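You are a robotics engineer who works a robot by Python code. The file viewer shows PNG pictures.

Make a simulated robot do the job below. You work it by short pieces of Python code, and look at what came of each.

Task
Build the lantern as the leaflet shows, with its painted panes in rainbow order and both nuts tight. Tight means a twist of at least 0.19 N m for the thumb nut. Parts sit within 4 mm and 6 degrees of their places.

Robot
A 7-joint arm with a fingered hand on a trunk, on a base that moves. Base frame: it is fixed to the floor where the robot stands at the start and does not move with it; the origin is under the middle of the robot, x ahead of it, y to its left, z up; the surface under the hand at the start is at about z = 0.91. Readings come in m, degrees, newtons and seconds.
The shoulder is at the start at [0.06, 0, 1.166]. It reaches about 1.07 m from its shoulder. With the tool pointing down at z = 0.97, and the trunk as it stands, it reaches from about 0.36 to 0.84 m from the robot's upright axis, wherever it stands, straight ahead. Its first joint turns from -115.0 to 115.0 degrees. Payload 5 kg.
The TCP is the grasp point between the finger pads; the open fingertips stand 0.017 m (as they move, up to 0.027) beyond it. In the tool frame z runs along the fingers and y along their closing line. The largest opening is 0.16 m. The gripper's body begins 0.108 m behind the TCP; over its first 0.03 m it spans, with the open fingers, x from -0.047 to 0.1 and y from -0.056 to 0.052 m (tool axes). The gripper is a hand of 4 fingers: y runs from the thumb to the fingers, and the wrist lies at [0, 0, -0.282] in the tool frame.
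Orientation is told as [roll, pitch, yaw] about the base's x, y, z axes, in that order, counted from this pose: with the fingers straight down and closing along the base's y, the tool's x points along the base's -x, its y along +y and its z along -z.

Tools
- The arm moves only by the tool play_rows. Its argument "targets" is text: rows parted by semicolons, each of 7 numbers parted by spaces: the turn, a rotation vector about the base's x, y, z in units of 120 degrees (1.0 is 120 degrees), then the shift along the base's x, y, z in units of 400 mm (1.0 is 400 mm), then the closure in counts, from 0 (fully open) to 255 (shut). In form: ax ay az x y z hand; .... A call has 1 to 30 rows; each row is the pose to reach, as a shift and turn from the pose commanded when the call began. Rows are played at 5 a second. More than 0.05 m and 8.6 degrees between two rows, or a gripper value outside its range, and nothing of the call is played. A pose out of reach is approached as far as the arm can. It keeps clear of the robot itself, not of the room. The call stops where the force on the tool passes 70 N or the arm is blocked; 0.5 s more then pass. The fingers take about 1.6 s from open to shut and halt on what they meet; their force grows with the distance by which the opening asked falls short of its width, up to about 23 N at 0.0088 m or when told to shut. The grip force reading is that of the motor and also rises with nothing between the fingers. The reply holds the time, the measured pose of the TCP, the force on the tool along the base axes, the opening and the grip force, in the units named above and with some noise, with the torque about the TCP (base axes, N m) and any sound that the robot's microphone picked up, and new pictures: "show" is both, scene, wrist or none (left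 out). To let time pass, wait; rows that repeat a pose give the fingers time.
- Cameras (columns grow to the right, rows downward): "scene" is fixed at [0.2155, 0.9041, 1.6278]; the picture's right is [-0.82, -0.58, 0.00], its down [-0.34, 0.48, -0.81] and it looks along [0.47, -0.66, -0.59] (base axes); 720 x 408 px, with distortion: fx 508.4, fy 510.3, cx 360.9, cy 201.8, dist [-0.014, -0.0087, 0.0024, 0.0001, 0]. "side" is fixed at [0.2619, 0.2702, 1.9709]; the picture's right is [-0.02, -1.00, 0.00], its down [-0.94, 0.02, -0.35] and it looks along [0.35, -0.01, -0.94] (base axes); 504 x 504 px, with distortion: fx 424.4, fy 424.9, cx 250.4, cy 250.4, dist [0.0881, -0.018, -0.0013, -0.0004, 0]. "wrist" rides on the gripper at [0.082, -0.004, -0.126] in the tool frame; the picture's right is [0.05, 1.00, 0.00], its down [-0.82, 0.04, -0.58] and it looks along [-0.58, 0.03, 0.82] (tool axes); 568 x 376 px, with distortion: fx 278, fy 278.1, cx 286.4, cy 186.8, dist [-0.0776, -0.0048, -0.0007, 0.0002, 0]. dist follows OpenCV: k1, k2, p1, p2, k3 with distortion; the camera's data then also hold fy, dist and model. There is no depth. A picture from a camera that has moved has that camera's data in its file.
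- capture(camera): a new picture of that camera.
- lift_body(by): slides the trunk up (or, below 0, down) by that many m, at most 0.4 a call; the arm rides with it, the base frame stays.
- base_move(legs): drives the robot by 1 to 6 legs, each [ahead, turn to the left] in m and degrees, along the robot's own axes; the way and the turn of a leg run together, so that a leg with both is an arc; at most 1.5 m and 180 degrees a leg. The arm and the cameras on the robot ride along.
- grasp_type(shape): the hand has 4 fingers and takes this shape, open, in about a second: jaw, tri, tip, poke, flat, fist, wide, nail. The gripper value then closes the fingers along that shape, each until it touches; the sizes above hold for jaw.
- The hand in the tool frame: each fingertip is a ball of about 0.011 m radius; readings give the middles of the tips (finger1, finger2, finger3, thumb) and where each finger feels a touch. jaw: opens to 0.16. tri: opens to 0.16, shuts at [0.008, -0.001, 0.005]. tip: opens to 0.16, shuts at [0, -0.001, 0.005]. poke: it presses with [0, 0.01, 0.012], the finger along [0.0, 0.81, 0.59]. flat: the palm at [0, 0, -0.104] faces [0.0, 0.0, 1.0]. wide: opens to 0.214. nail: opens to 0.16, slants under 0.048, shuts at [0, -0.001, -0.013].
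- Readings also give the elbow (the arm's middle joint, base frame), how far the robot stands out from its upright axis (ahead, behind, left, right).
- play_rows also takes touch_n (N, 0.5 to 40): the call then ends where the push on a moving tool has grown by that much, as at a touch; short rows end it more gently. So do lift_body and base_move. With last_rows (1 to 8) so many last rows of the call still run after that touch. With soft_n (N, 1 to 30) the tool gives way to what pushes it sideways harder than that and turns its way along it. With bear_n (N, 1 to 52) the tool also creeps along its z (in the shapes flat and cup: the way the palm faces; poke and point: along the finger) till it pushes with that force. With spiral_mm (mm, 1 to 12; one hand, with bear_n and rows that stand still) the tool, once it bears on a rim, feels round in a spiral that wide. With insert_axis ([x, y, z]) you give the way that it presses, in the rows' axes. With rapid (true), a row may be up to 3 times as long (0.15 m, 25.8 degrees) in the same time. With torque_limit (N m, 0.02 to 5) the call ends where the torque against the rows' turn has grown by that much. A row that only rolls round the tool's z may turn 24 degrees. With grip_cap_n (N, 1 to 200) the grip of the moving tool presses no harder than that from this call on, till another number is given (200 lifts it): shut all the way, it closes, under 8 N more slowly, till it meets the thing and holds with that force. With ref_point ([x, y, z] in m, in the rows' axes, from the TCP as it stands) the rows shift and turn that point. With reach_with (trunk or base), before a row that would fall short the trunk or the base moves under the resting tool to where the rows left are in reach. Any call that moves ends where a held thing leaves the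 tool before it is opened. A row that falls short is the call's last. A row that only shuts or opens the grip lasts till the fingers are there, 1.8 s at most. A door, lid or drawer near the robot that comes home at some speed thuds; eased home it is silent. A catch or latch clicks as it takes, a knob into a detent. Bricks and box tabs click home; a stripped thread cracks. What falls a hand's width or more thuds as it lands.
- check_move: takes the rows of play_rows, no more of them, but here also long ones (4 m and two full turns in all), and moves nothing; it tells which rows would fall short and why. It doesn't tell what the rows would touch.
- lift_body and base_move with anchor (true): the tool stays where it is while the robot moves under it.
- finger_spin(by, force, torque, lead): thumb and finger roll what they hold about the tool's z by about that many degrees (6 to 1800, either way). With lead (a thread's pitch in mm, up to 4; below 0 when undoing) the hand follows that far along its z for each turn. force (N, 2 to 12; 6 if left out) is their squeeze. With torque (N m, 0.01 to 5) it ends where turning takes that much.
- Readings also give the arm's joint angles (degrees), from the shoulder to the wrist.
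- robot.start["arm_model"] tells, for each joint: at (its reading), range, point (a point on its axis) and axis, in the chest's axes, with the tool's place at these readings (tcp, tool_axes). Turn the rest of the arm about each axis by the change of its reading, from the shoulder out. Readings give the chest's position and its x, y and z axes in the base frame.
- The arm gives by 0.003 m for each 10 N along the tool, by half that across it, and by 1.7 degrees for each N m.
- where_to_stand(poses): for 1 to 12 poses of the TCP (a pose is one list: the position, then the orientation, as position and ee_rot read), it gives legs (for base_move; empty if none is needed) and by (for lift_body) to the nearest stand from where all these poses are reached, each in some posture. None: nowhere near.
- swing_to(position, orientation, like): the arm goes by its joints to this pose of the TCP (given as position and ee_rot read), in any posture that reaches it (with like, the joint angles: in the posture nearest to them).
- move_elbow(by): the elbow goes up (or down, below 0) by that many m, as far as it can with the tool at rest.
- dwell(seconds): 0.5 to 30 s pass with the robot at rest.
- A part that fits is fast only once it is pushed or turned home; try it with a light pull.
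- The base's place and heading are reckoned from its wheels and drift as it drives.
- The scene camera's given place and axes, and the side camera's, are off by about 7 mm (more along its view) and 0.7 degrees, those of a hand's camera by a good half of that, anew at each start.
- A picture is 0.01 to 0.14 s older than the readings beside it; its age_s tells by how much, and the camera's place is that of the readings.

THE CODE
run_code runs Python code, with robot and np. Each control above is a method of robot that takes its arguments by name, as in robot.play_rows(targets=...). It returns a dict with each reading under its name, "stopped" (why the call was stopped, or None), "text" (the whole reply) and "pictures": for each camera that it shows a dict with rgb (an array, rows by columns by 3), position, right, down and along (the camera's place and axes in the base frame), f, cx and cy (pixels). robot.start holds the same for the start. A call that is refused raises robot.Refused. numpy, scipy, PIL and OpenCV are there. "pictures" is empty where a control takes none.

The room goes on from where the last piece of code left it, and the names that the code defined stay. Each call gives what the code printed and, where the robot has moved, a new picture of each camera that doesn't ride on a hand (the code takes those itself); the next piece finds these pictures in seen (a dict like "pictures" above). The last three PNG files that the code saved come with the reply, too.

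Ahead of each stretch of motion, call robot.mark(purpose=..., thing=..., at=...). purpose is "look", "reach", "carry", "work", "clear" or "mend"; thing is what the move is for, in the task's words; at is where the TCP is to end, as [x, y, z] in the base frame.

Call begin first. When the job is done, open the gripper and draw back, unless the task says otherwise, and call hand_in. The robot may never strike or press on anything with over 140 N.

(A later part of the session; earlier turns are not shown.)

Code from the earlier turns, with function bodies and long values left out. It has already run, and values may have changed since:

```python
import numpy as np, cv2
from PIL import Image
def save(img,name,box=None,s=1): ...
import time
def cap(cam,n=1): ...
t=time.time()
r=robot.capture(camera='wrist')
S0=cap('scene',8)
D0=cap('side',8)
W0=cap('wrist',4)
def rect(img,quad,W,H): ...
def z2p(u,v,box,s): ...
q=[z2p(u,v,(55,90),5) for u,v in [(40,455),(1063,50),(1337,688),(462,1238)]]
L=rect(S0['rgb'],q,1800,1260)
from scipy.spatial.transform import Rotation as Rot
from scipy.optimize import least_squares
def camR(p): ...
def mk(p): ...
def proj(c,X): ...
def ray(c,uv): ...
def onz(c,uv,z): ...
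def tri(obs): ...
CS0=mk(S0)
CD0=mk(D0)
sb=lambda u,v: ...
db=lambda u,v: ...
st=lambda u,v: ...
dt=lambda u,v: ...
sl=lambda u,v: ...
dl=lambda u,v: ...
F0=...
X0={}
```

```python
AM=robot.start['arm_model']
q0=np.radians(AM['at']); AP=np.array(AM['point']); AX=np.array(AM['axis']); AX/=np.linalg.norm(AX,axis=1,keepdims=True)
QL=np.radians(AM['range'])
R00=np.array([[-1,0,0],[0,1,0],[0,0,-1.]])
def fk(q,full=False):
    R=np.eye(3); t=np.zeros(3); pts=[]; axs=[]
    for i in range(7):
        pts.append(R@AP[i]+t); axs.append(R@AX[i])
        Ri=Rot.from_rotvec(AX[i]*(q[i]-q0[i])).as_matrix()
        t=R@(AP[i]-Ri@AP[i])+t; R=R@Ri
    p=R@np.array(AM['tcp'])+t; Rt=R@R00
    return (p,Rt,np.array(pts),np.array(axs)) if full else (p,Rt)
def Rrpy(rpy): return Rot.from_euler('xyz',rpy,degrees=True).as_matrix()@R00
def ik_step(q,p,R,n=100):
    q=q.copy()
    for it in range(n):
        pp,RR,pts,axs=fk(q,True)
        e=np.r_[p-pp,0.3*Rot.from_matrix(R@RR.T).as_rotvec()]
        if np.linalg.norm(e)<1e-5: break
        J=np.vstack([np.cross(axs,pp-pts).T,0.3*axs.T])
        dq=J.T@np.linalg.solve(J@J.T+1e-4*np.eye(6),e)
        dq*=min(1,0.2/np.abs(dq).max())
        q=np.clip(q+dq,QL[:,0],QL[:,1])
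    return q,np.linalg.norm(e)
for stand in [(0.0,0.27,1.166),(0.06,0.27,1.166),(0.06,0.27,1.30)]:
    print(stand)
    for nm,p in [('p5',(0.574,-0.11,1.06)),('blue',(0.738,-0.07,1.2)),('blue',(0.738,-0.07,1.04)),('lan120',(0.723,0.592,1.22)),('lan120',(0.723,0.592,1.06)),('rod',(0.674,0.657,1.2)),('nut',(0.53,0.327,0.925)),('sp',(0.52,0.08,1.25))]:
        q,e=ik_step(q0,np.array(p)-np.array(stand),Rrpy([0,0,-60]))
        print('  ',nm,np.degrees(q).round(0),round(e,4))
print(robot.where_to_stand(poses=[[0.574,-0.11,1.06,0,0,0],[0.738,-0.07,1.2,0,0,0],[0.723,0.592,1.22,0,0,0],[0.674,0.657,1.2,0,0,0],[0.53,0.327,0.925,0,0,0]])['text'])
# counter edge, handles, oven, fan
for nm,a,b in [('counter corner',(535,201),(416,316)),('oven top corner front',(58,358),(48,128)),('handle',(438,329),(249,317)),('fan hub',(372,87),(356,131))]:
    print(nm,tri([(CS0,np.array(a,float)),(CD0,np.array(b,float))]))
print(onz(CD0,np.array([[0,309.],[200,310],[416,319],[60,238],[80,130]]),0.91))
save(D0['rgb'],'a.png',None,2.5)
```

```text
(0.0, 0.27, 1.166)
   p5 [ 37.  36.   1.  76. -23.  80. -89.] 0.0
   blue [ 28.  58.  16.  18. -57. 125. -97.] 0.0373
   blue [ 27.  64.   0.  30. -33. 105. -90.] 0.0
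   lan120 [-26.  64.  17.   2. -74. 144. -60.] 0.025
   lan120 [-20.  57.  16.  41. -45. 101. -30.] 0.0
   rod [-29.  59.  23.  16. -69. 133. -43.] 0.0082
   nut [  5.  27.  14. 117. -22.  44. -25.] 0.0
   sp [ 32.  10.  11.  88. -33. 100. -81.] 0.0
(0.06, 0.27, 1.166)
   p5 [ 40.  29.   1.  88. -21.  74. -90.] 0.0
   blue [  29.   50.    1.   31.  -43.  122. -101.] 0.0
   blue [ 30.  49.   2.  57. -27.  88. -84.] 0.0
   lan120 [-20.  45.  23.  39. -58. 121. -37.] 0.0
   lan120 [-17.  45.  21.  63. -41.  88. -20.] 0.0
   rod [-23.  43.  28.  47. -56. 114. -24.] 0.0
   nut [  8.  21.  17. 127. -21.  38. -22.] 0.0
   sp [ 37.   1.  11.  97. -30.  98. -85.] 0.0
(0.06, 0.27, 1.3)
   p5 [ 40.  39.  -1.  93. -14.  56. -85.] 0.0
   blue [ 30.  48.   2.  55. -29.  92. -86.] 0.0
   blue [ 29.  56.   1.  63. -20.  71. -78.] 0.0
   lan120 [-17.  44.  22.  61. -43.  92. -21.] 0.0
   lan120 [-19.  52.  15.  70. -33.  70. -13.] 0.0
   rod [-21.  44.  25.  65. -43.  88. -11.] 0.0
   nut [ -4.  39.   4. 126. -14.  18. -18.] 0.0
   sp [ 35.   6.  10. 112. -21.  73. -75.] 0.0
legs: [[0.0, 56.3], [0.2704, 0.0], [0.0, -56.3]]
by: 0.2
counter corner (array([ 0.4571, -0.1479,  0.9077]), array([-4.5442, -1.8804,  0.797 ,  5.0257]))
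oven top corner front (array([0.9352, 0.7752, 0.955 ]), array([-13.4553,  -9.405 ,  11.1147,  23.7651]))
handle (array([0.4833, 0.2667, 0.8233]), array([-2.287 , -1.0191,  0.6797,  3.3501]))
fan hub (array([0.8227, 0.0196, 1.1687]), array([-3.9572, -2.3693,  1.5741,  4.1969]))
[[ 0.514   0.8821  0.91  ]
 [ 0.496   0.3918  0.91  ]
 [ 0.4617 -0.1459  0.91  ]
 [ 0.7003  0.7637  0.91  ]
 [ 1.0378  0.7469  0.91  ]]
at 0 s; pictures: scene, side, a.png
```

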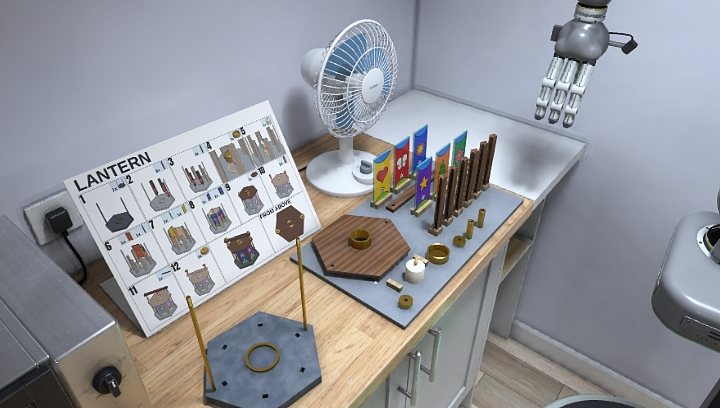

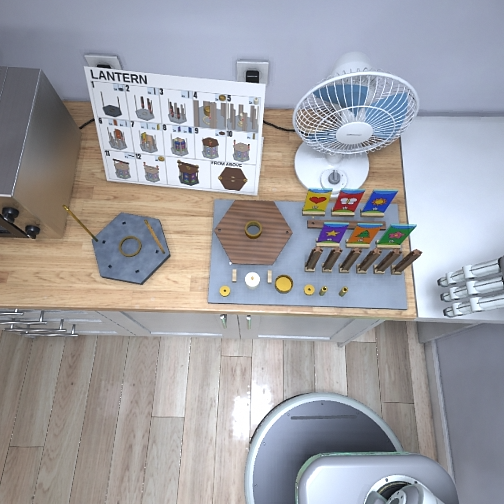

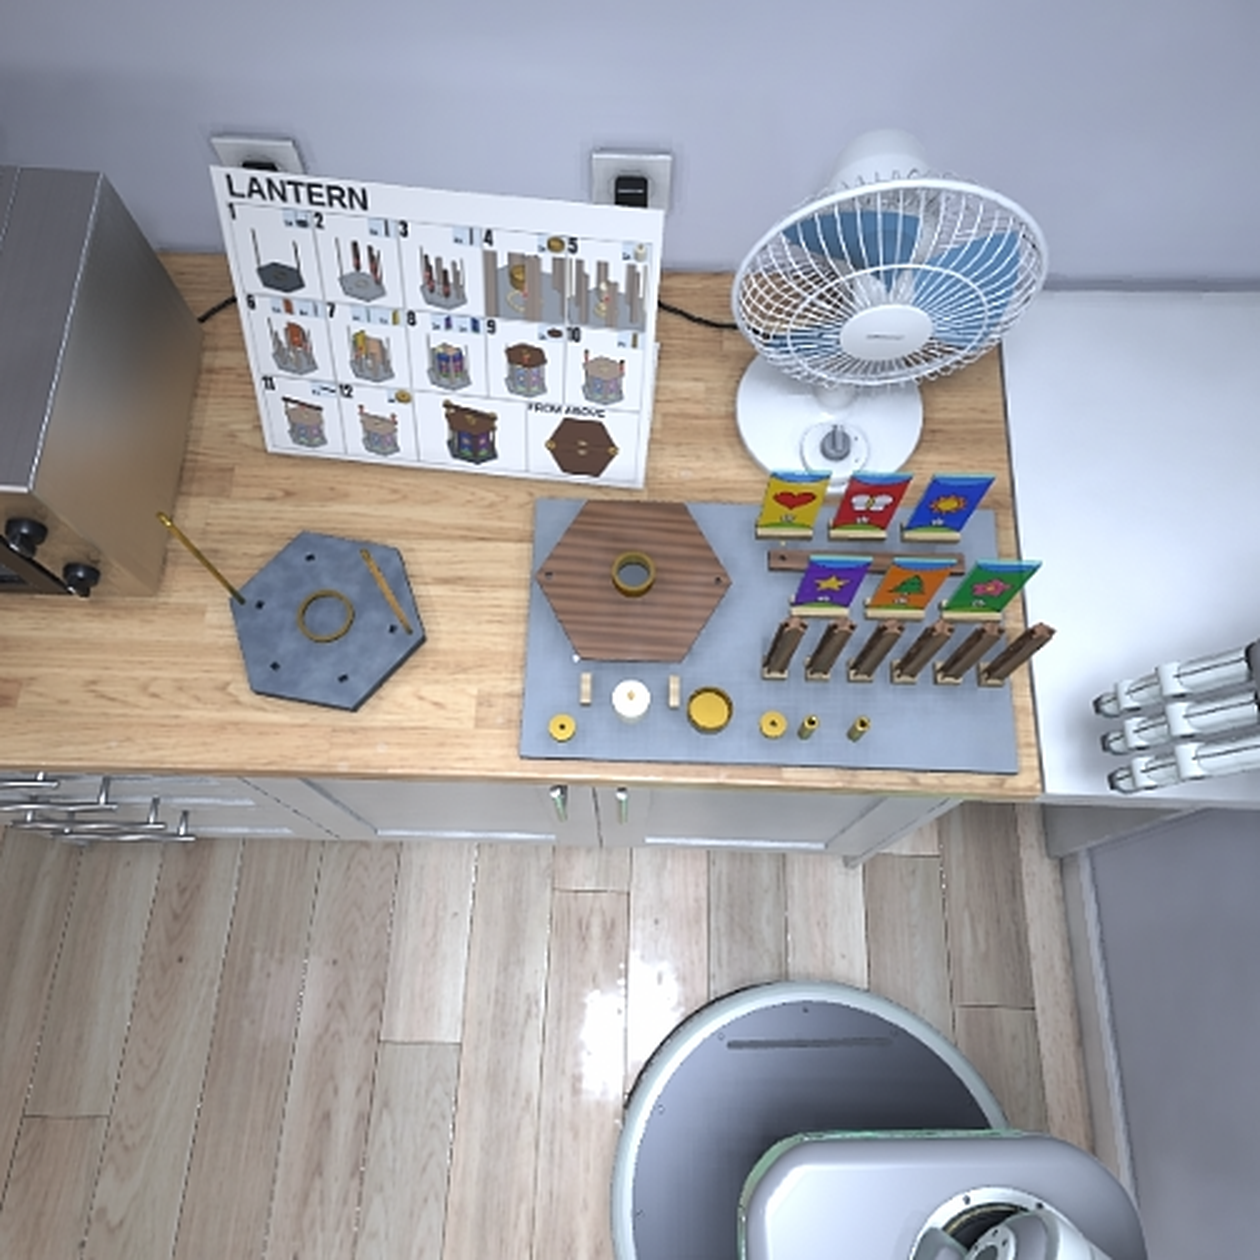

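```python
def show(r,keys=('stopped','time','position','ee_rot','force','torque','grip_width','finger_force')):
    print({k:r.get(k) for k in keys})
robot.mark(purpose='reach',thing='posts',at=[0.533,0.037,1.30])
r=robot.lift_body(by=0.15); show(r)
r=robot.base_move(legs=[[0,72],[0.263,0],[0,-72]]); print(r['text'])
```

```text
{'stopped': None, 'time': 2.4, 'position': [0.4516, -0.2129, 1.2989], 'ee_rot': [0.0, -0.1, -0.1], 'force': [0.5, -0.2, -0.9], 'torque': [0.01, 0.04, 0.03], 'grip_width': 0.16, 'finger_force': 0.0}
time: 10.4
position: [0.5337, 0.0252, 1.2984]
ee_rot: [0.2, 0.0, -1.0]
force: [0.4, 0.4, 0.4]
torque: [0.04, 0.03, -0.01]
grip_width: 0.16
finger_force: 0.1
shape: jaw
fingertips: [[0.0304, 0.0899, 0.0062], [0.0004, 0.0902, 0.0059], [-0.0309, 0.0896, 0.0057], [0.0002, -0.0923, 0.0044]]
joint angles: [38.8, 4.3, 10.6, 108.6, -23.3, 79.4, -140.5]
elbow: [0.202, 0.2082, 1.6962]
trunk travel left (down, up): [-0.923, 0.067]
robot x, y, heading: [0.0871, 0.25, -1.3]
stands out: [0.518, 0.302, 0.345, 0.345]
chest position: [0.0871, 0.2483, 1.3141]
chest axes: [[0.9998, -0.0186, 0.0], [0.0186, 0.9998, 0.0003], [0.0, -0.0003, 1.0]]
at 10 s; pictures: scene, side
```

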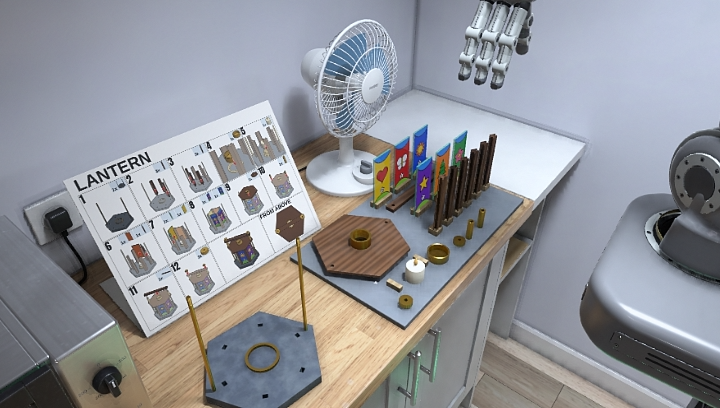

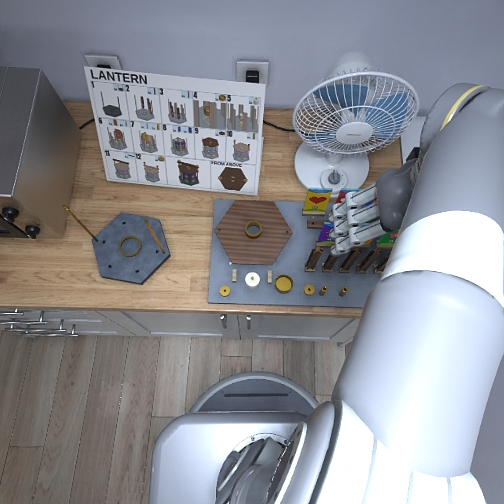

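```python
r=robot.grasp_type(shape='tip'); print(r['text'])
W1=cap('wrist',4); S1=cap('scene',4); D1=cap('side',4)
print({k:v for k,v in W1.items() if k!='rgb'})
for i in range(3):
    p=robot.capture(camera='wrist')['pictures']['wrist']; print(p['position'],p['along'],p['right'])
save(W1['rgb'],'a.png',None,2.5)
save(S1['rgb'],'b.png',(430,0,570,110),7)
save(D1['rgb'],'c.png',(290,140,440,280),6)
```

```text
time: 11.3
position: [0.5337, 0.0254, 1.2985]
ee_rot: [0.1, 0.0, -1.0]
force: [-0.1, -0.2, -0.1]
torque: [0.0, 0.0, -0.05]
grip_width: 0.16
finger_force: 0.1
shape: tip
fingertips: [[0.0301, 0.1243, -0.0144], [0.0004, 0.0902, 0.0059], [-0.0301, 0.1239, -0.0142], [0.0001, -0.0938, 0.0038]]
joint angles: [38.7, 4.3, 10.6, 108.6, -23.4, 79.4, -140.4]
elbow: [0.202, 0.2082, 1.6962]
trunk travel left (down, up): [-0.923, 0.067]
robot x, y, heading: [0.0871, 0.25, -1.3]
stands out: [0.518, 0.302, 0.345, 0.345]
chest position: [0.0871, 0.2486, 1.3141]
chest axes: [[0.9998, -0.0187, 0.0], [0.0187, 0.9998, 0.0], [0.0, 0.0, 1.0]]
{'position': array([0.4505, 0.0242, 1.4259]), 'right': array([-0.0331,  0.9995, -0.0011]), 'down': array([0.816 , 0.0277, 0.5774]), 'along': array([ 0.5772,  0.0181, -0.8165]), 'f': 278.0, 'cx': 286.4, 'cy': 186.8, 'fy': 278.1, 'dist': array([-0.0776, -0.0048, -0.0007,  0.0002,  0.    ]), 'model': 'radial', 'age_s': 0.028}
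[0.4505 0.0242 1.4259] [ 0.5772  0.0181 -0.8165] [-0.0331  0.9995 -0.0011]
[0.4505 0.0242 1.4259] [ 0.5772  0.0181 -0.8165] [-0.0331  0.9995 -0.0011]
[0.4505 0.0242 1.4259] [ 0.5772  0.0181 -0.8165] [-0.0331  0.9995 -0.0011]
at 11 s; pictures: scene, side, a.png, b.png, c.png
```

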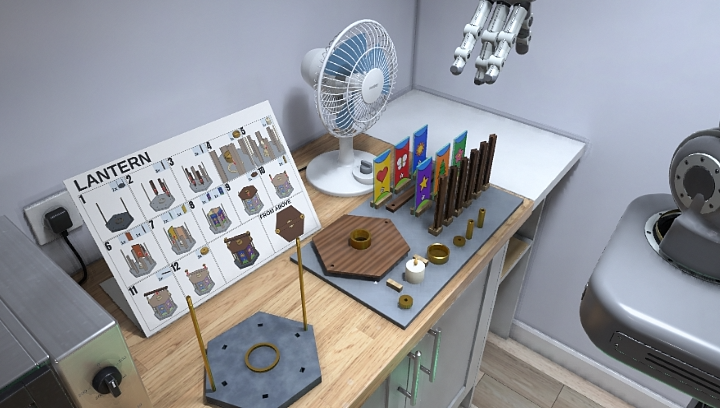

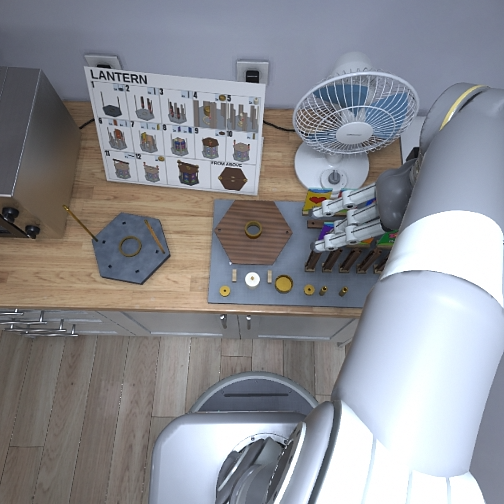

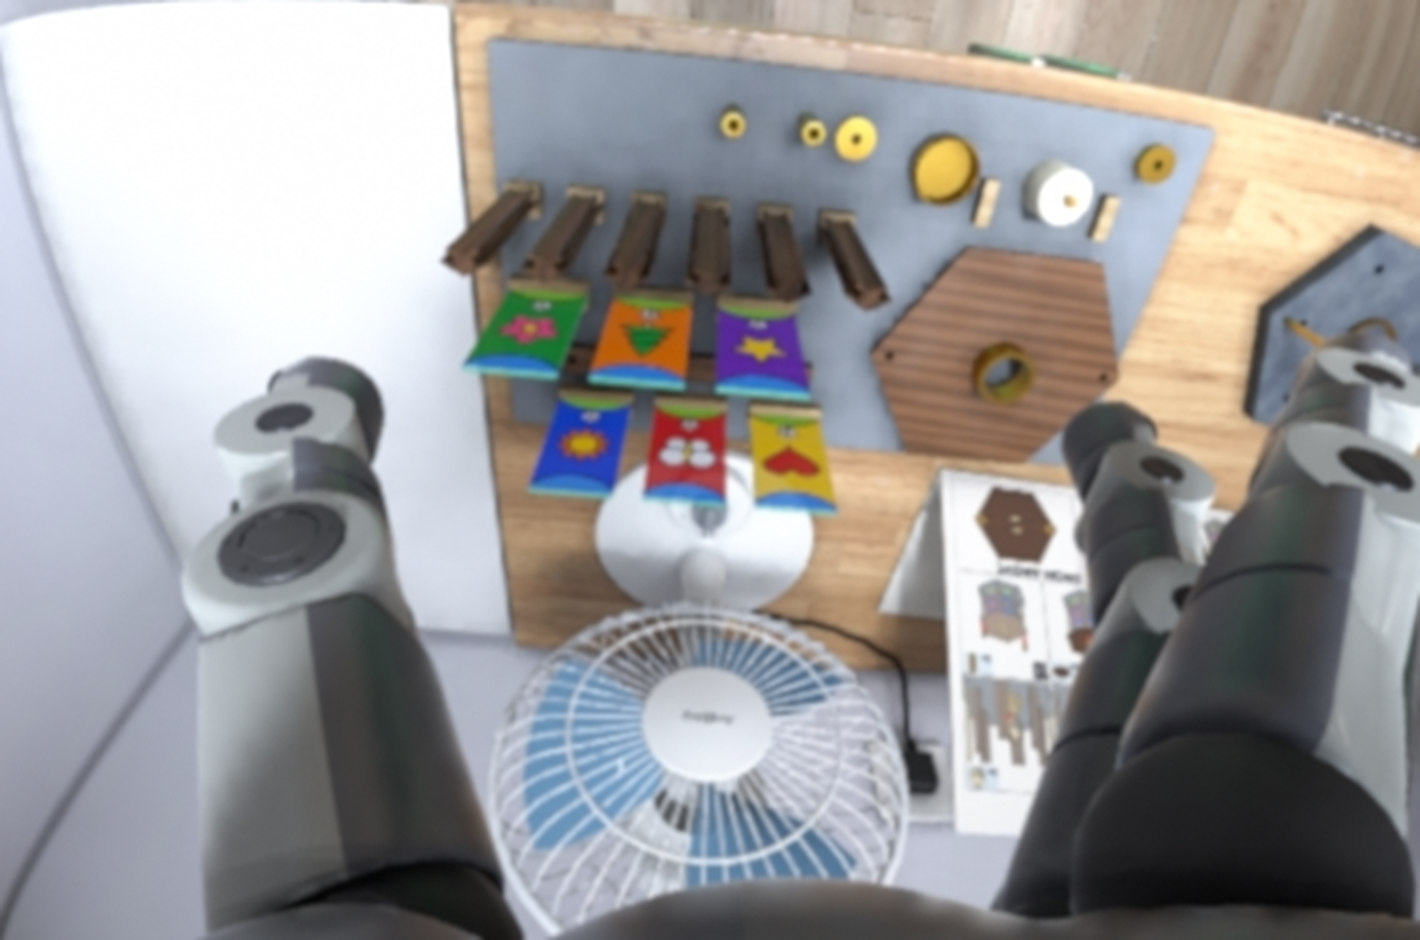

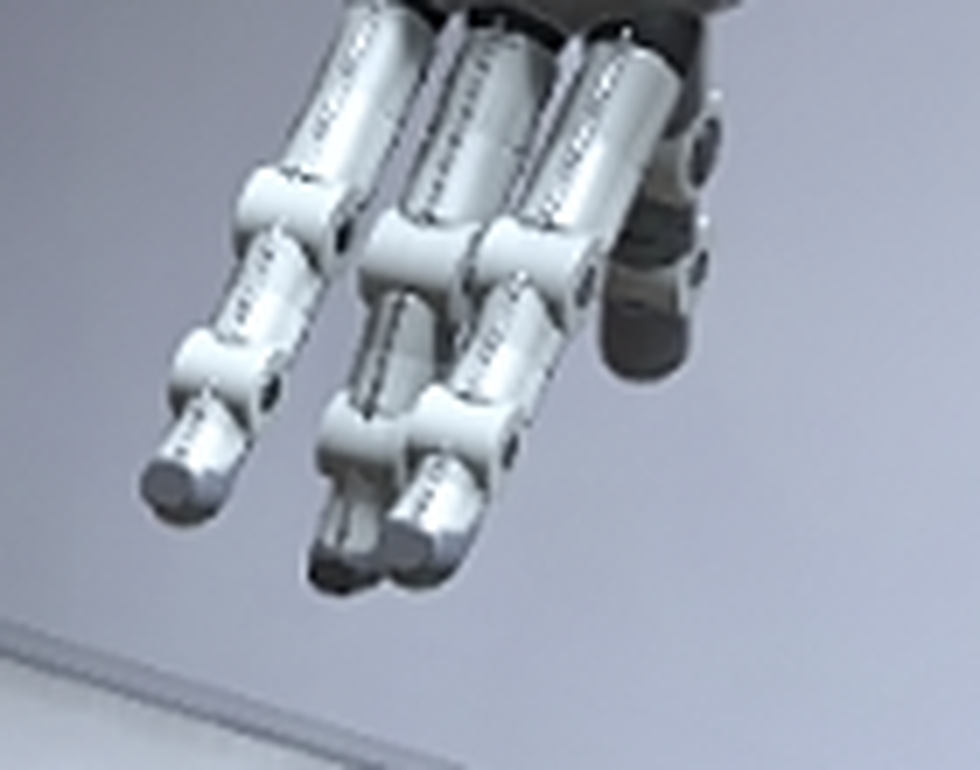

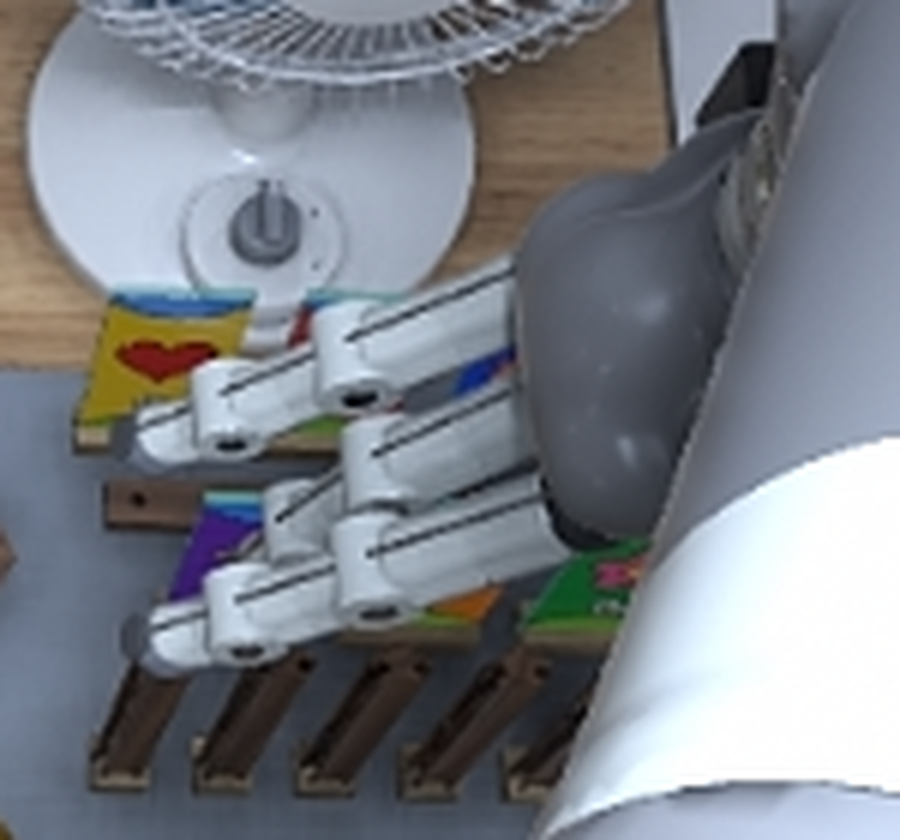

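```python
def zoom(img,box,s,gamma=1.0,interp=cv2.INTER_CUBIC):
    x0,y0,x1,y1=box
    M=np.float32([[1/s,0,x0+0.5/s-0.5],[0,1/s,y0+0.5/s-0.5]])
    o=cv2.warpAffine(np.float32(img),M,(int((x1-x0)*s),int((y1-y0)*s)),flags=interp|cv2.WARP_INVERSE_MAP).clip(0,255)
    return (255*(o/255)**gamma).astype(np.uint8)
def put(name,*ims,axis=1):
    if axis==1:
        h=max(i.shape[0] for i in ims); ims=[np.pad(i,((0,h-i.shape[0]),(0,4),(0,0))) for i in ims]
    else:
        w=max(i.shape[1] for i in ims); ims=[np.pad(i,((0,4),(0,w-i.shape[1]),(0,0))) for i in ims]
    Image.fromarray(np.concatenate(ims,axis)).save(name)
put('a.png',zoom(W1['rgb'],(170,65,365,130),7,0.6),zoom(D0['rgb'],(300,240,425,280),11,0.6),axis=0)
put('b.png',zoom(W0['rgb'],(335,150,435,250),8,0.6),zoom(S0['rgb'],(420,150,490,240),9,0.6))
```

```text
at 11 s; pictures: a.png, b.png
```

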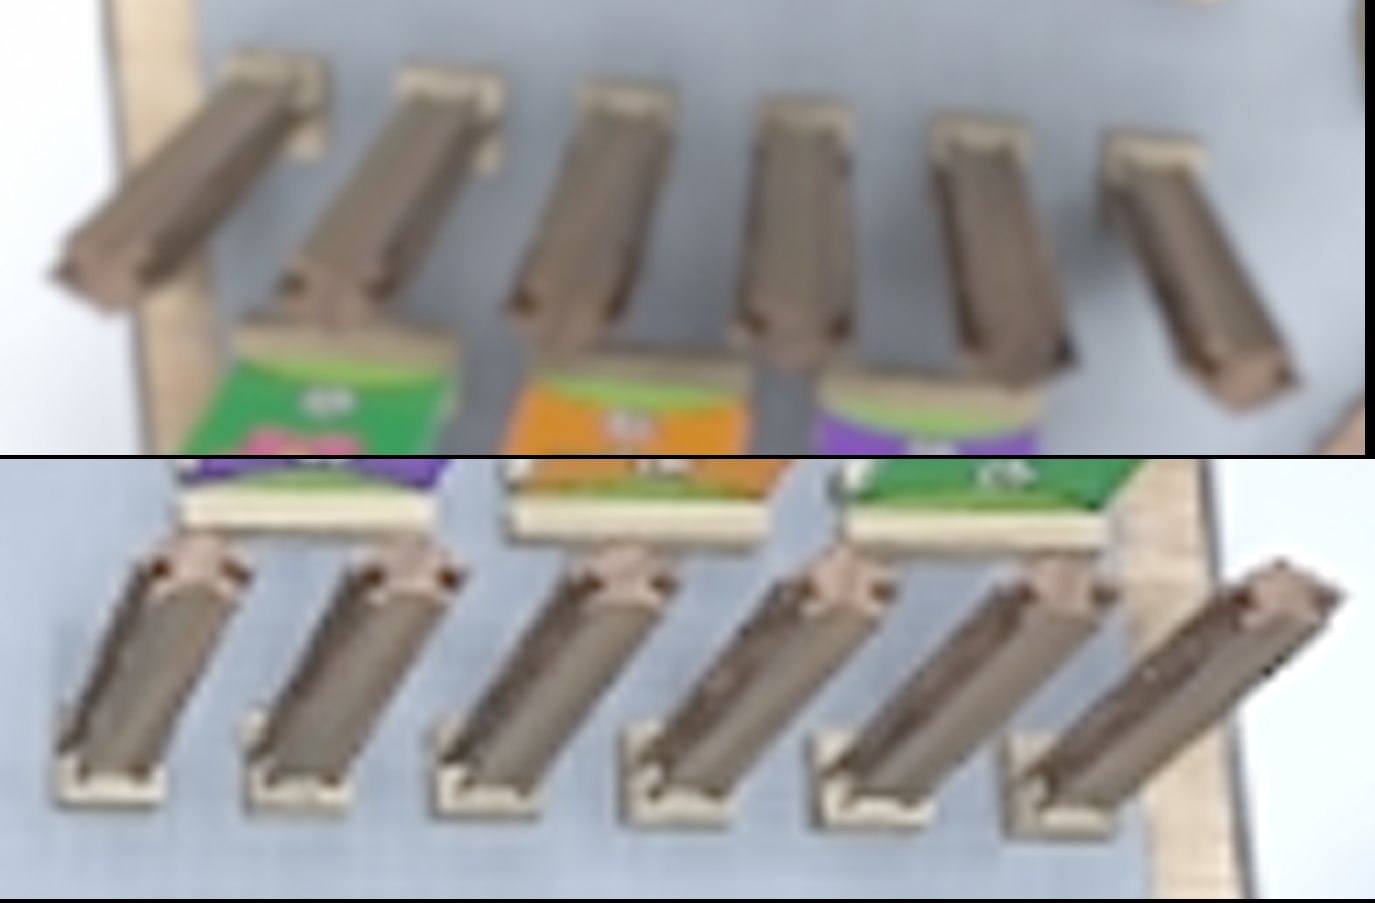

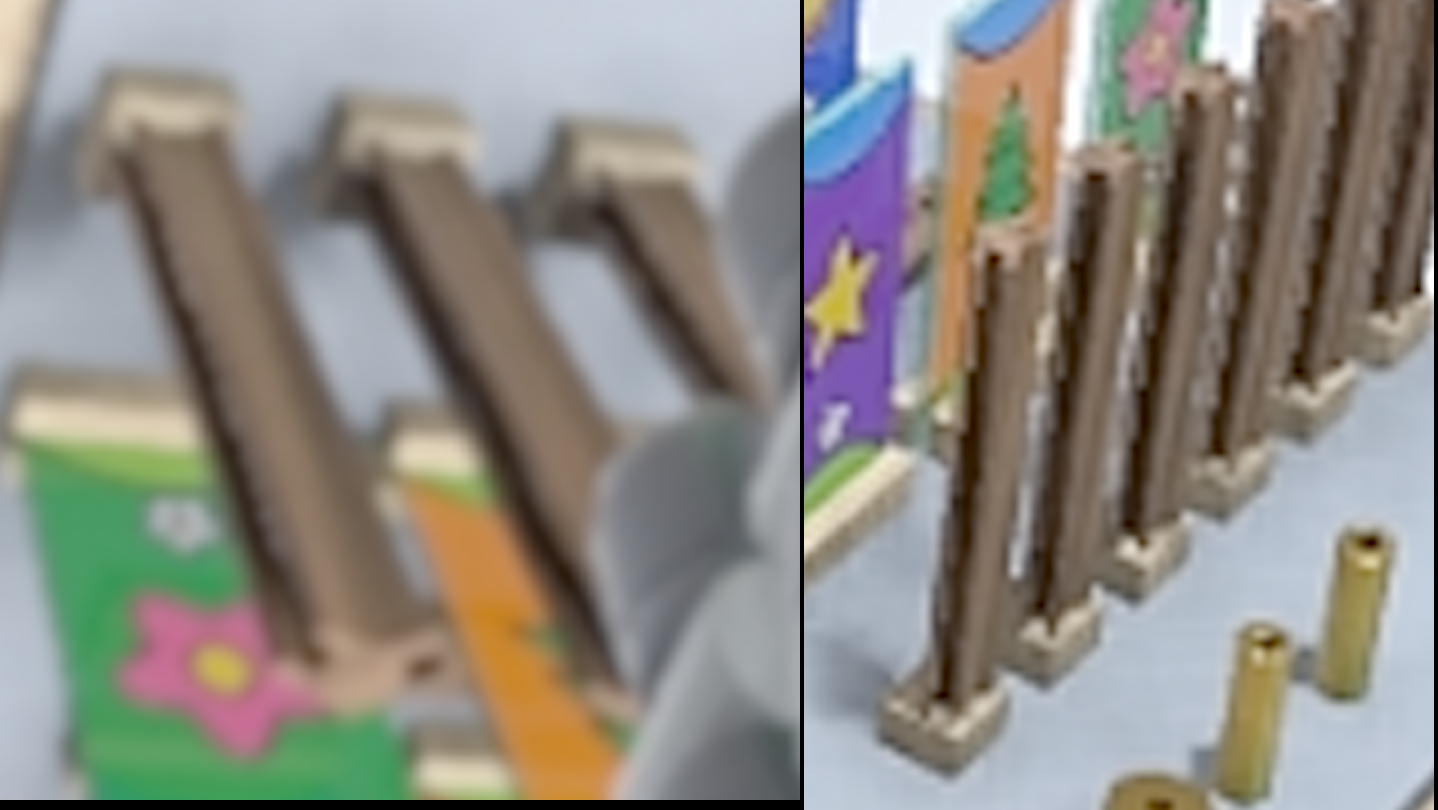

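```python
def blob(img,uv,rad=3,dark=True,ch=None,it=3):
    g=np.float32(img).mean(2) if ch is None else np.float32(img)@np.float32(ch)
    uv=np.array(uv,float)
    for _ in range(it):
        x0,y0=np.round(uv).astype(int); R=int(np.ceil(rad))+2
        yy,xx=np.mgrid[y0-R:y0+R+1,x0-R:x0+R+1]
        P=g[y0-R:y0+R+1,x0-R:x0+R+1]; d=np.hypot(xx-uv[0],yy-uv[1])
        ring=(d>rad)&(d<=rad+1.2)
        A=np.c_[np.ones(ring.sum()),xx[ring]-uv[0],yy[ring]-uv[1]]
        co=np.linalg.lstsq(A,P[ring],rcond=None)[0]
        bg=co[0]+co[1]*(xx-uv[0])+co[2]*(yy-uv[1])
        w=((bg-P) if dark else (P-bg))/bg; w=np.clip(w-0.12*w[d<=rad].max(),0,None)*(d<=rad)
        uv=np.array([(w*xx).sum(),(w*yy).sum()])/w.sum()
    return uv
def tiles(img,pts,name=None,h=9,s=12,gamma=0.8,cols=7,marks=None):
    T=[]
    for k,uv in pts.items():
        x0,y0=int(round(uv[0]))-h,int(round(uv[1]))-h
        t=zoom(img,(x0,y0,x0+2*h,y0+2*h),s,gamma).copy()
        c=((np.array(uv)-[x0,y0]+0.5)*s-0.5)
        cv2.drawMarker(t,(int(round(c[0])),int(round(c[1]))),(255,0,255),cv2.MARKER_CROSS,12,1)
        cv2.putText(t,k,(2,14),cv2.FONT_HERSHEY_SIMPLEX,0.5,(255,0,0),1)
        T.append(np.pad(t,((0,2),(0,2),(0,0))))
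    while len(T)%cols: T.append(np.zeros_like(T[0]))
    o=np.concatenate([np.concatenate(T[i:i+cols],1) for i in range(0,len(T),cols)],0)
    if name: Image.fromarray(o).save(name)
    return o
w=lambda u,v:np.array(z2p(u,v,(0,0),2.5))
OBS={'S':{k:v[0] for k,v in F0.items()},'D':{k:v[1] for k,v in F0.items()}}
OBS['W1']={'spB':w(733,125),'spA':w(813,133),'nutB':w(856,139),'nutA':w(1157,164),'roofhR':w(889,355),'roofhL':w(1103,378),'h300':w(1379,269),'trayFR':w(489,41),'trayFL':w(1215,128),
'grnR':w(466,368),'grnL':w(558,376),'oraR':w(589,379),'oraL':w(686,387),'purR':w(716,389),'purL':w(809,397),'bluR':w(529,490),'bluL':w(610,495),'redR':w(644,498),'redL':w(726,503),'yelR':w(756,507),'yelL':w(837,511),'lfBR':w(941,469),'lfTR':w(957,832)}
OBS['S']['h60']=sb(631,699)
for c,img,rad in [('S',S0['rgb'],4.5),('D',D0['rgb'],3.2),('W1',W1['rgb'],3.5)]:
    for k in OBS[c]:
        if k[0]=='h': OBS[c][k]=blob(img,OBS[c][k],rad)
        elif k[:5]=='roofh' or k[:3]=='nut' or k=='barhL': OBS[c][k]=blob(img,OBS[c][k],2.6 if c!='W1' else 3)
tiles(W1['rgb'],OBS['W1'],'a.png',h=8,s=10,cols=8)
ks=[k for k in OBS['S'] if k not in('cup','candle','chim','rf0','rf180') and k[0]!='p' or k[:3]=='pur']
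tiles(S0['rgb'],{k:OBS['S'][k] for k in ks},'b.png',h=7,s=10,cols=10)
tiles(D0['rgb'],{k:OBS['D'][k] for k in ks if k in OBS['D']},'c.png',h=7,s=10,cols=10)
```

```text
at 11 s; pictures: a.png, b.png, c.png
```

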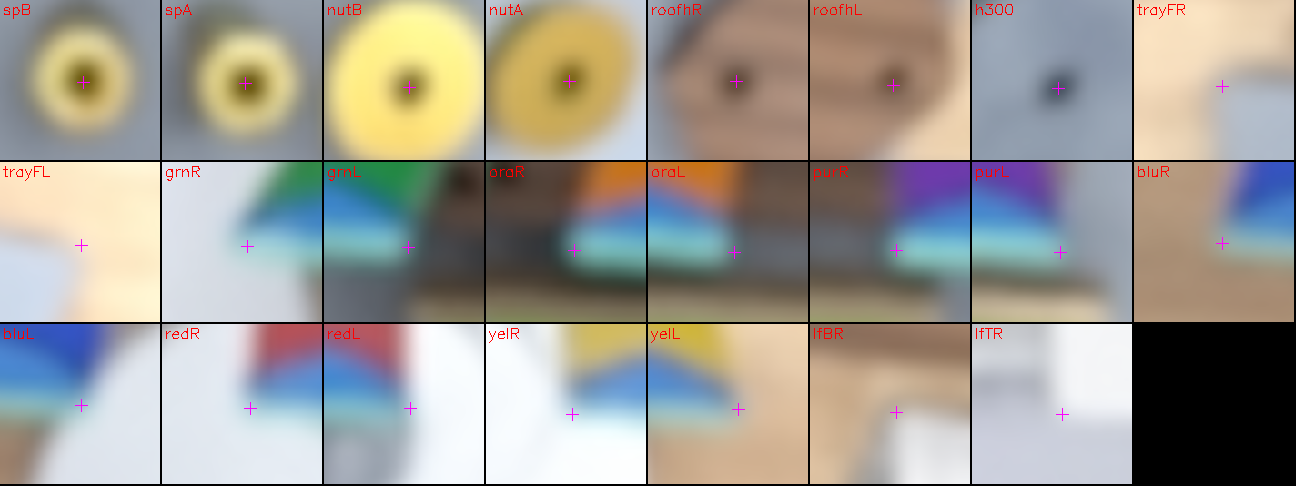

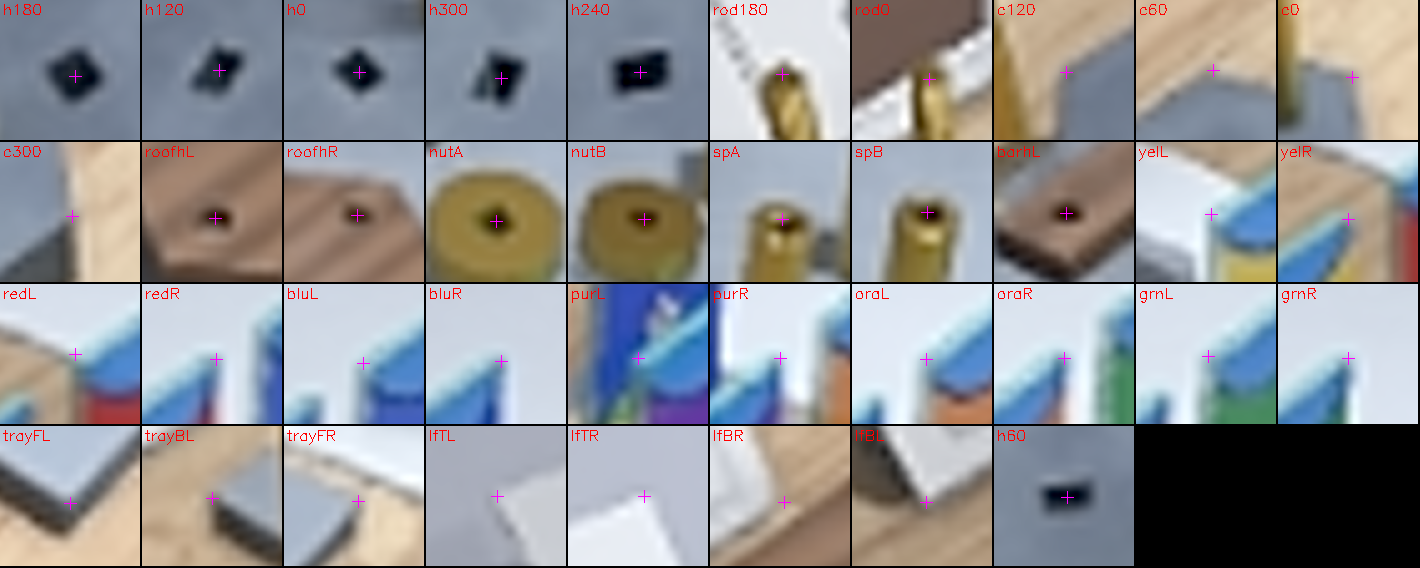

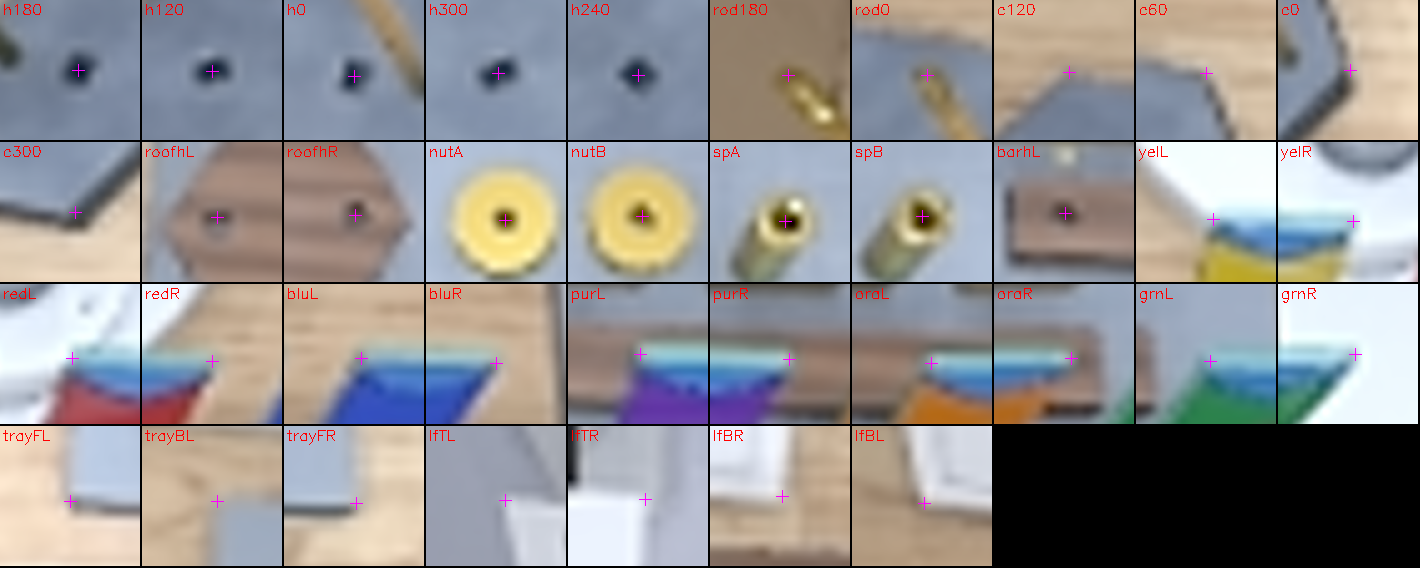

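```python
import pickle
PIC={'S':S0,'D':D0,'W1':W1}
def corr(c,d):
    c=dict(c); c['t']=c['t']+c['R']@d[:3]; c['R']=c['R']@Rot.from_rotvec(d[3:]).as_matrix(); return c
CAL={'S':np.zeros(6),'D':np.zeros(6),'W':np.zeros(6)}
def sig(k):
    if k[0]=='h' or k[:3] in('nut','bar') or k[:5]=='roofh' or k[:2]=='sp': return 0.25
    if k in('cup','candle','chim','rf0','rf180') or (k[0]=='p' and k[1].isdigit()) or k[0]=='c': return 1.0
    return 0.6
def bundle(extra=None,verbose=True):
    global XB
    names=sorted({k for c in OBS for k in OBS[c] if sum(k in OBS[c2] for c2 in OBS)>=2})
    wn=[c for c in OBS if c[0]=='W']
    base={c:mk(PIC[c]) for c in OBS}
    Xi=np.array([tri([(corr(base[c],CAL[c[0]]),OBS[c][k]) for c in OBS if k in OBS[c]])[0] for k in names])
    idx={k:i for i,k in enumerate(names)}
    ob={c:([idx[k] for k in OBS[c] if k in idx],np.array([OBS[c][k] for k in OBS[c] if k in idx]),np.array([sig(k) for k in OBS[c] if k in idx])) for c in OBS}
    n0=18+6*len(wn)
    def cams(x):
        C={'S':corr(base['S'],x[0:6]),'D':corr(base['D'],x[6:12])}
        for j,c in enumerate(wn): C[c]=corr(base[c],x[12:18]+x[18+6*j:24+6*j])
        return C
    def res(x):
        C=cams(x); X=x[n0:].reshape(-1,3); r=[]
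        for c in OBS:
            i,uv,s=ob[c]; r.append(((proj(C[c],X[i])-uv)/s[:,None]).ravel())
        pf=np.r_[.005,.005,.009,[np.radians(.5)]*3]
        r+=[x[0:6]/pf,x[6:12]/pf,x[12:18]/(pf*0.6),x[18:n0]/np.tile(np.r_[[.0003]*3,[np.radians(.07)]*3],len(wn))]
        G=lambda k:X[idx[k]]
        hs=np.array([G(k)[2] for k in names if k[0]=='h']); r.append((hs-hs.mean())/0.0002)
        r.append([(G('nutA')[2]-G('nutB')[2])/.0003,(G('roofhL')[2]-G('roofhR')[2])/.0003,(G('spA')[2]-G('spB')[2])/.0003,(G('trayFL')[2]-G('trayFR')[2])/.0005,(G('trayFL')[2]-G('trayBL')[2])/.0005])
        ps=np.array([G(k)[2] for k in names if k[:3] in('yel','red','blu','pur','ora','grn')]); r.append((ps-ps.mean())/0.0004)
        r.append((G('rod0')-G('rf0'))[:2]/.0005); r.append((G('rod180')-G('rf180'))[:2]/.0005)
        if extra: r.append(extra(C,G,x))
        return np.concatenate(r)
    x0=np.r_[CAL['S'],CAL['D'],CAL['W'],np.zeros(6*len(wn)),Xi.ravel()]
    s=least_squares(res,x0,loss='soft_l1',f_scale=2,x_scale=1e-3)
    x=s.x; CAL['S'],CAL['D'],CAL['W']=x[0:6],x[6:12],x[12:18]
    XB={k:x[n0:].reshape(-1,3)[i] for k,i in idx.items()}
    cov=np.linalg.inv(s.jac.T@s.jac); sd=np.sqrt(np.diag(cov)); C=cams(x)
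    if verbose:
        for j,c in enumerate('SDW'): print(c,(CAL[c][:3]*1e3).round(1),np.degrees(CAL[c][3:]).round(2),'+-',(sd[6*j:6*j+3]*1e3).round(1),np.degrees(sd[6*j+3:6*j+6]).round(2))
        for c in OBS:
            i,uv,sg=ob[c]; e=proj(C[c],x[n0:].reshape(-1,3)[i])-uv
            print(c,'rms',np.sqrt((e**2).mean()).round(2),[(names[a],b.round(1).tolist()) for a,b,g in zip(i,e,sg) if np.abs(b).max()>2.5*g])
    return C,{k:sd[n0:].reshape(-1,3)[i] for k,i in idx.items()}
C,SD=bundle()
for k in ['h0','h120','h180','h240','h300','rod0','rod180','p0','p1','p2','p3','p4','p5','trayFL','nutA']: print(k,XB[k],(SD[k]*1e3).round(1))
def cam(p,kind='W'): return corr(mk(p),CAL[kind])
# ---- motion helpers
LAST={'r':r}
def Ryaw(y,roll=0,pitch=0): return Rrpy([roll,pitch,y])
def pose(): 
    r=LAST['r']; return np.array(r['position']),Rrpy(r['ee_rot'])
def cnt(w): return int(np.clip(round(255*(1-w/0.16)),0,255))
HAND={'c':0}
def rows_from(poses,p0,R0):
    out=[]
    for p,R,c in poses:
        rv=Rot.from_matrix(R@R0.T).as_rotvec()
        out.append(np.r_[np.degrees(rv)/120,(p-p0)/0.4,c])
    return '; '.join(' '.join('%.6f'%v for v in o[:6])+' %d'%round(o[6]) for o in out)
LOG=[]
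def play(poses,**kw):
    p0,R0=CMD['p'],CMD['R']
    r=robot.play_rows(targets=rows_from(poses,p0,R0),**kw); LAST['r']=r; HAND['c']=poses[-1][2]
    if r['stopped'] or any(k in kw for k in('bear_n','soft_n')): CMD['p'],CMD['R']=pose()
    else: CMD['p'],CMD['R']=np.array(poses[-1][0]),poses[-1][1]
    LOG.append({k:v for k,v in r.items() if k!='pictures'})
    return r
CMD={}; CMD['p'],CMD['R']=pose()
def yaw_of(R): return np.degrees(np.arctan2(R[1,1],R[0,1]))-90
def path(way,v=0.04,wmax=8.0,ease=True,n=None):
    """way: list of (pos,yaw,count), first is the start; smooth rows through them"""
    P=np.array([np.r_[w[0],w[1],w[2]] for w in way],float)
    d=np.maximum(np.linalg.norm(np.diff(P[:,:3],axis=0),axis=1)/v,np.abs(np.diff(P[:,3]))/wmax); d=np.maximum(d,1e-3)
    s=np.r_[0,np.cumsum(d)]
    if n is None: n=int(np.ceil(s[-1]))+(2 if ease else 0)
    st=np.ones(n)
    if ease and n>=4: st[0]=st[-1]=0.35; st[1]=st[-2]=0.75
    u=np.cumsum(st)/st.sum()*s[-1]
    Q=np.array([np.interp(u,s,P[:,i]) for i in range(5)]).T
    return [(q[:3],Ryaw(q[3]),q[4]) for q in Q]
YAW={'y':-1.0}
def go(*way,v=0.04,wmax=8.0,ease=True,n=None,**kw):
    y0=yaw_of(CMD['R']); y0+=360*round((YAW['y']-y0)/360)
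    rows=path([(CMD['p'],y0,HAND['c'])]+list(way),v,wmax,ease,n)
    for i in range(0,len(rows),30):
        r=play(rows[i:i+30],**kw)
        if r['stopped']: break
    YAW['y']=way[-1][1]
    show(r); return r
```

```text
S [-3.4 -0.7  2.7] [ 0.19 -0.14 -0.33] +- [4.  3.9 6.4] [0.18 0.2  0.19]
D [ 0.3 -0.   0.4] [-0.46  0.08  0.04] +- [3.5 3.5 5.5] [0.21 0.2  0.21]
W [-0.2 -1.  -2.3] [-0.07 -0.1  -0.22] +- [2.8 2.6 4.1] [0.22 0.2  0.2 ]
S rms 0.21 []
D rms 0.18 []
W1 rms 0.22 []
h0 [0.6399 0.5017 0.932 ] [4.2 4.1 6. ]
h120 [0.7221 0.5917 0.932 ] [4.7 4.7 6. ]
h180 [0.6697 0.6395 0.932 ] [4.4 4.9 6. ]
h240 [0.6025 0.6182 0.932 ] [4.1 4.7 6. ]
h300 [0.5876 0.5491 0.932 ] [4.  4.2 6. ]
rod0 [0.6363 0.484  1.1358] [4.  3.9 4.8]
rod180 [0.6737 0.6568 1.1376] [4.4 4.9 4.9]
p0 [0.5857 0.1081 1.0681] [4.3 3.9 6.1]
p1 [0.5842 0.064  1.0676] [4.3 4.1 6.2]
p2 [0.5809 0.0215 1.0698] [4.4 4.2 6.2]
p3 [ 0.5782 -0.0222  1.0702] [4.4 4.4 6.3]
p4 [ 0.5761 -0.0661  1.0699] [4.5 4.7 6.4]
p5 [ 0.5736 -0.1105  1.0693] [4.5 5.  6.5]
trayFL [0.5041 0.3703 0.922 ] [3.8 3.4 6.1]
nutA [0.5299 0.3273 0.9364] [3.7 3.2 5.9]
at 11 s; pictures: none, as the robot has not moved
```

```python
robot.mark(purpose='reach',thing='first post',at=[0.586,0.108,1.062])
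r=go(([0.586,0.108,1.115],-93,cnt(0.045)))
print(r['text'])
W2=cap('wrist',3); S2=cap('scene',3); D2=cap('side',3)
print({k:v for k,v in W2.items() if k in('position','along','right')})
put('a.png',zoom(W2['rgb'],(0,0,568,376),2.5,0.8))
put('b.png',zoom(S2['rgb'],(370,20,530,240),5,0.8))
```

```text
{'stopped': None, 'time': 14.6, 'position': [0.586, 0.1092, 1.1155], 'ee_rot': [0.1, 0.1, -92.9], 'force': [-0.4, 0.4, 0.2], 'torque': [-0.01, 0.01, 0.0], 'grip_width': 0.0446, 'finger_force': 0.1}
time: 14.6
position: [0.586, 0.1092, 1.1155]
ee_rot: [0.1, 0.1, -92.9]
force: [-0.4, 0.4, 0.2]
torque: [-0.01, 0.01, 0.0]
grip_width: 0.0446
finger_force: 0.1
shape: tip
fingertips: [[0.0301, 0.1243, -0.0144], [-0.0003, 0.0298, 0.0062], [-0.0301, 0.1239, -0.0142], [0.0013, -0.0341, 0.0034]]
joint angles: [19.8, 20.0, 3.7, 118.2, -14.5, 48.7, -25.7]
elbow: [0.3063, 0.1903, 1.662]
joints allow a turn about the tool's z of: [320.0, -180.0]
trunk travel left (down, up): [-0.923, 0.067]
robot x, y, heading: [0.0871, 0.25, -1.3]
stands out: [0.642, 0.302, 0.345, 0.345]
chest position: [0.087, 0.2488, 1.3141]
chest axes: [[0.9998, -0.0186, 0.0001], [0.0186, 0.9998, -0.0001], [-0.0001, 0.0001, 1.0]]
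{'position': array([0.5852, 0.1908, 1.2423]), 'right': array([ 1.    , -0.0024, -0.0007]), 'along': array([-0.0019, -0.5756, -0.8177])}
at 15 s; pictures: scene, side, a.png, b.png
```

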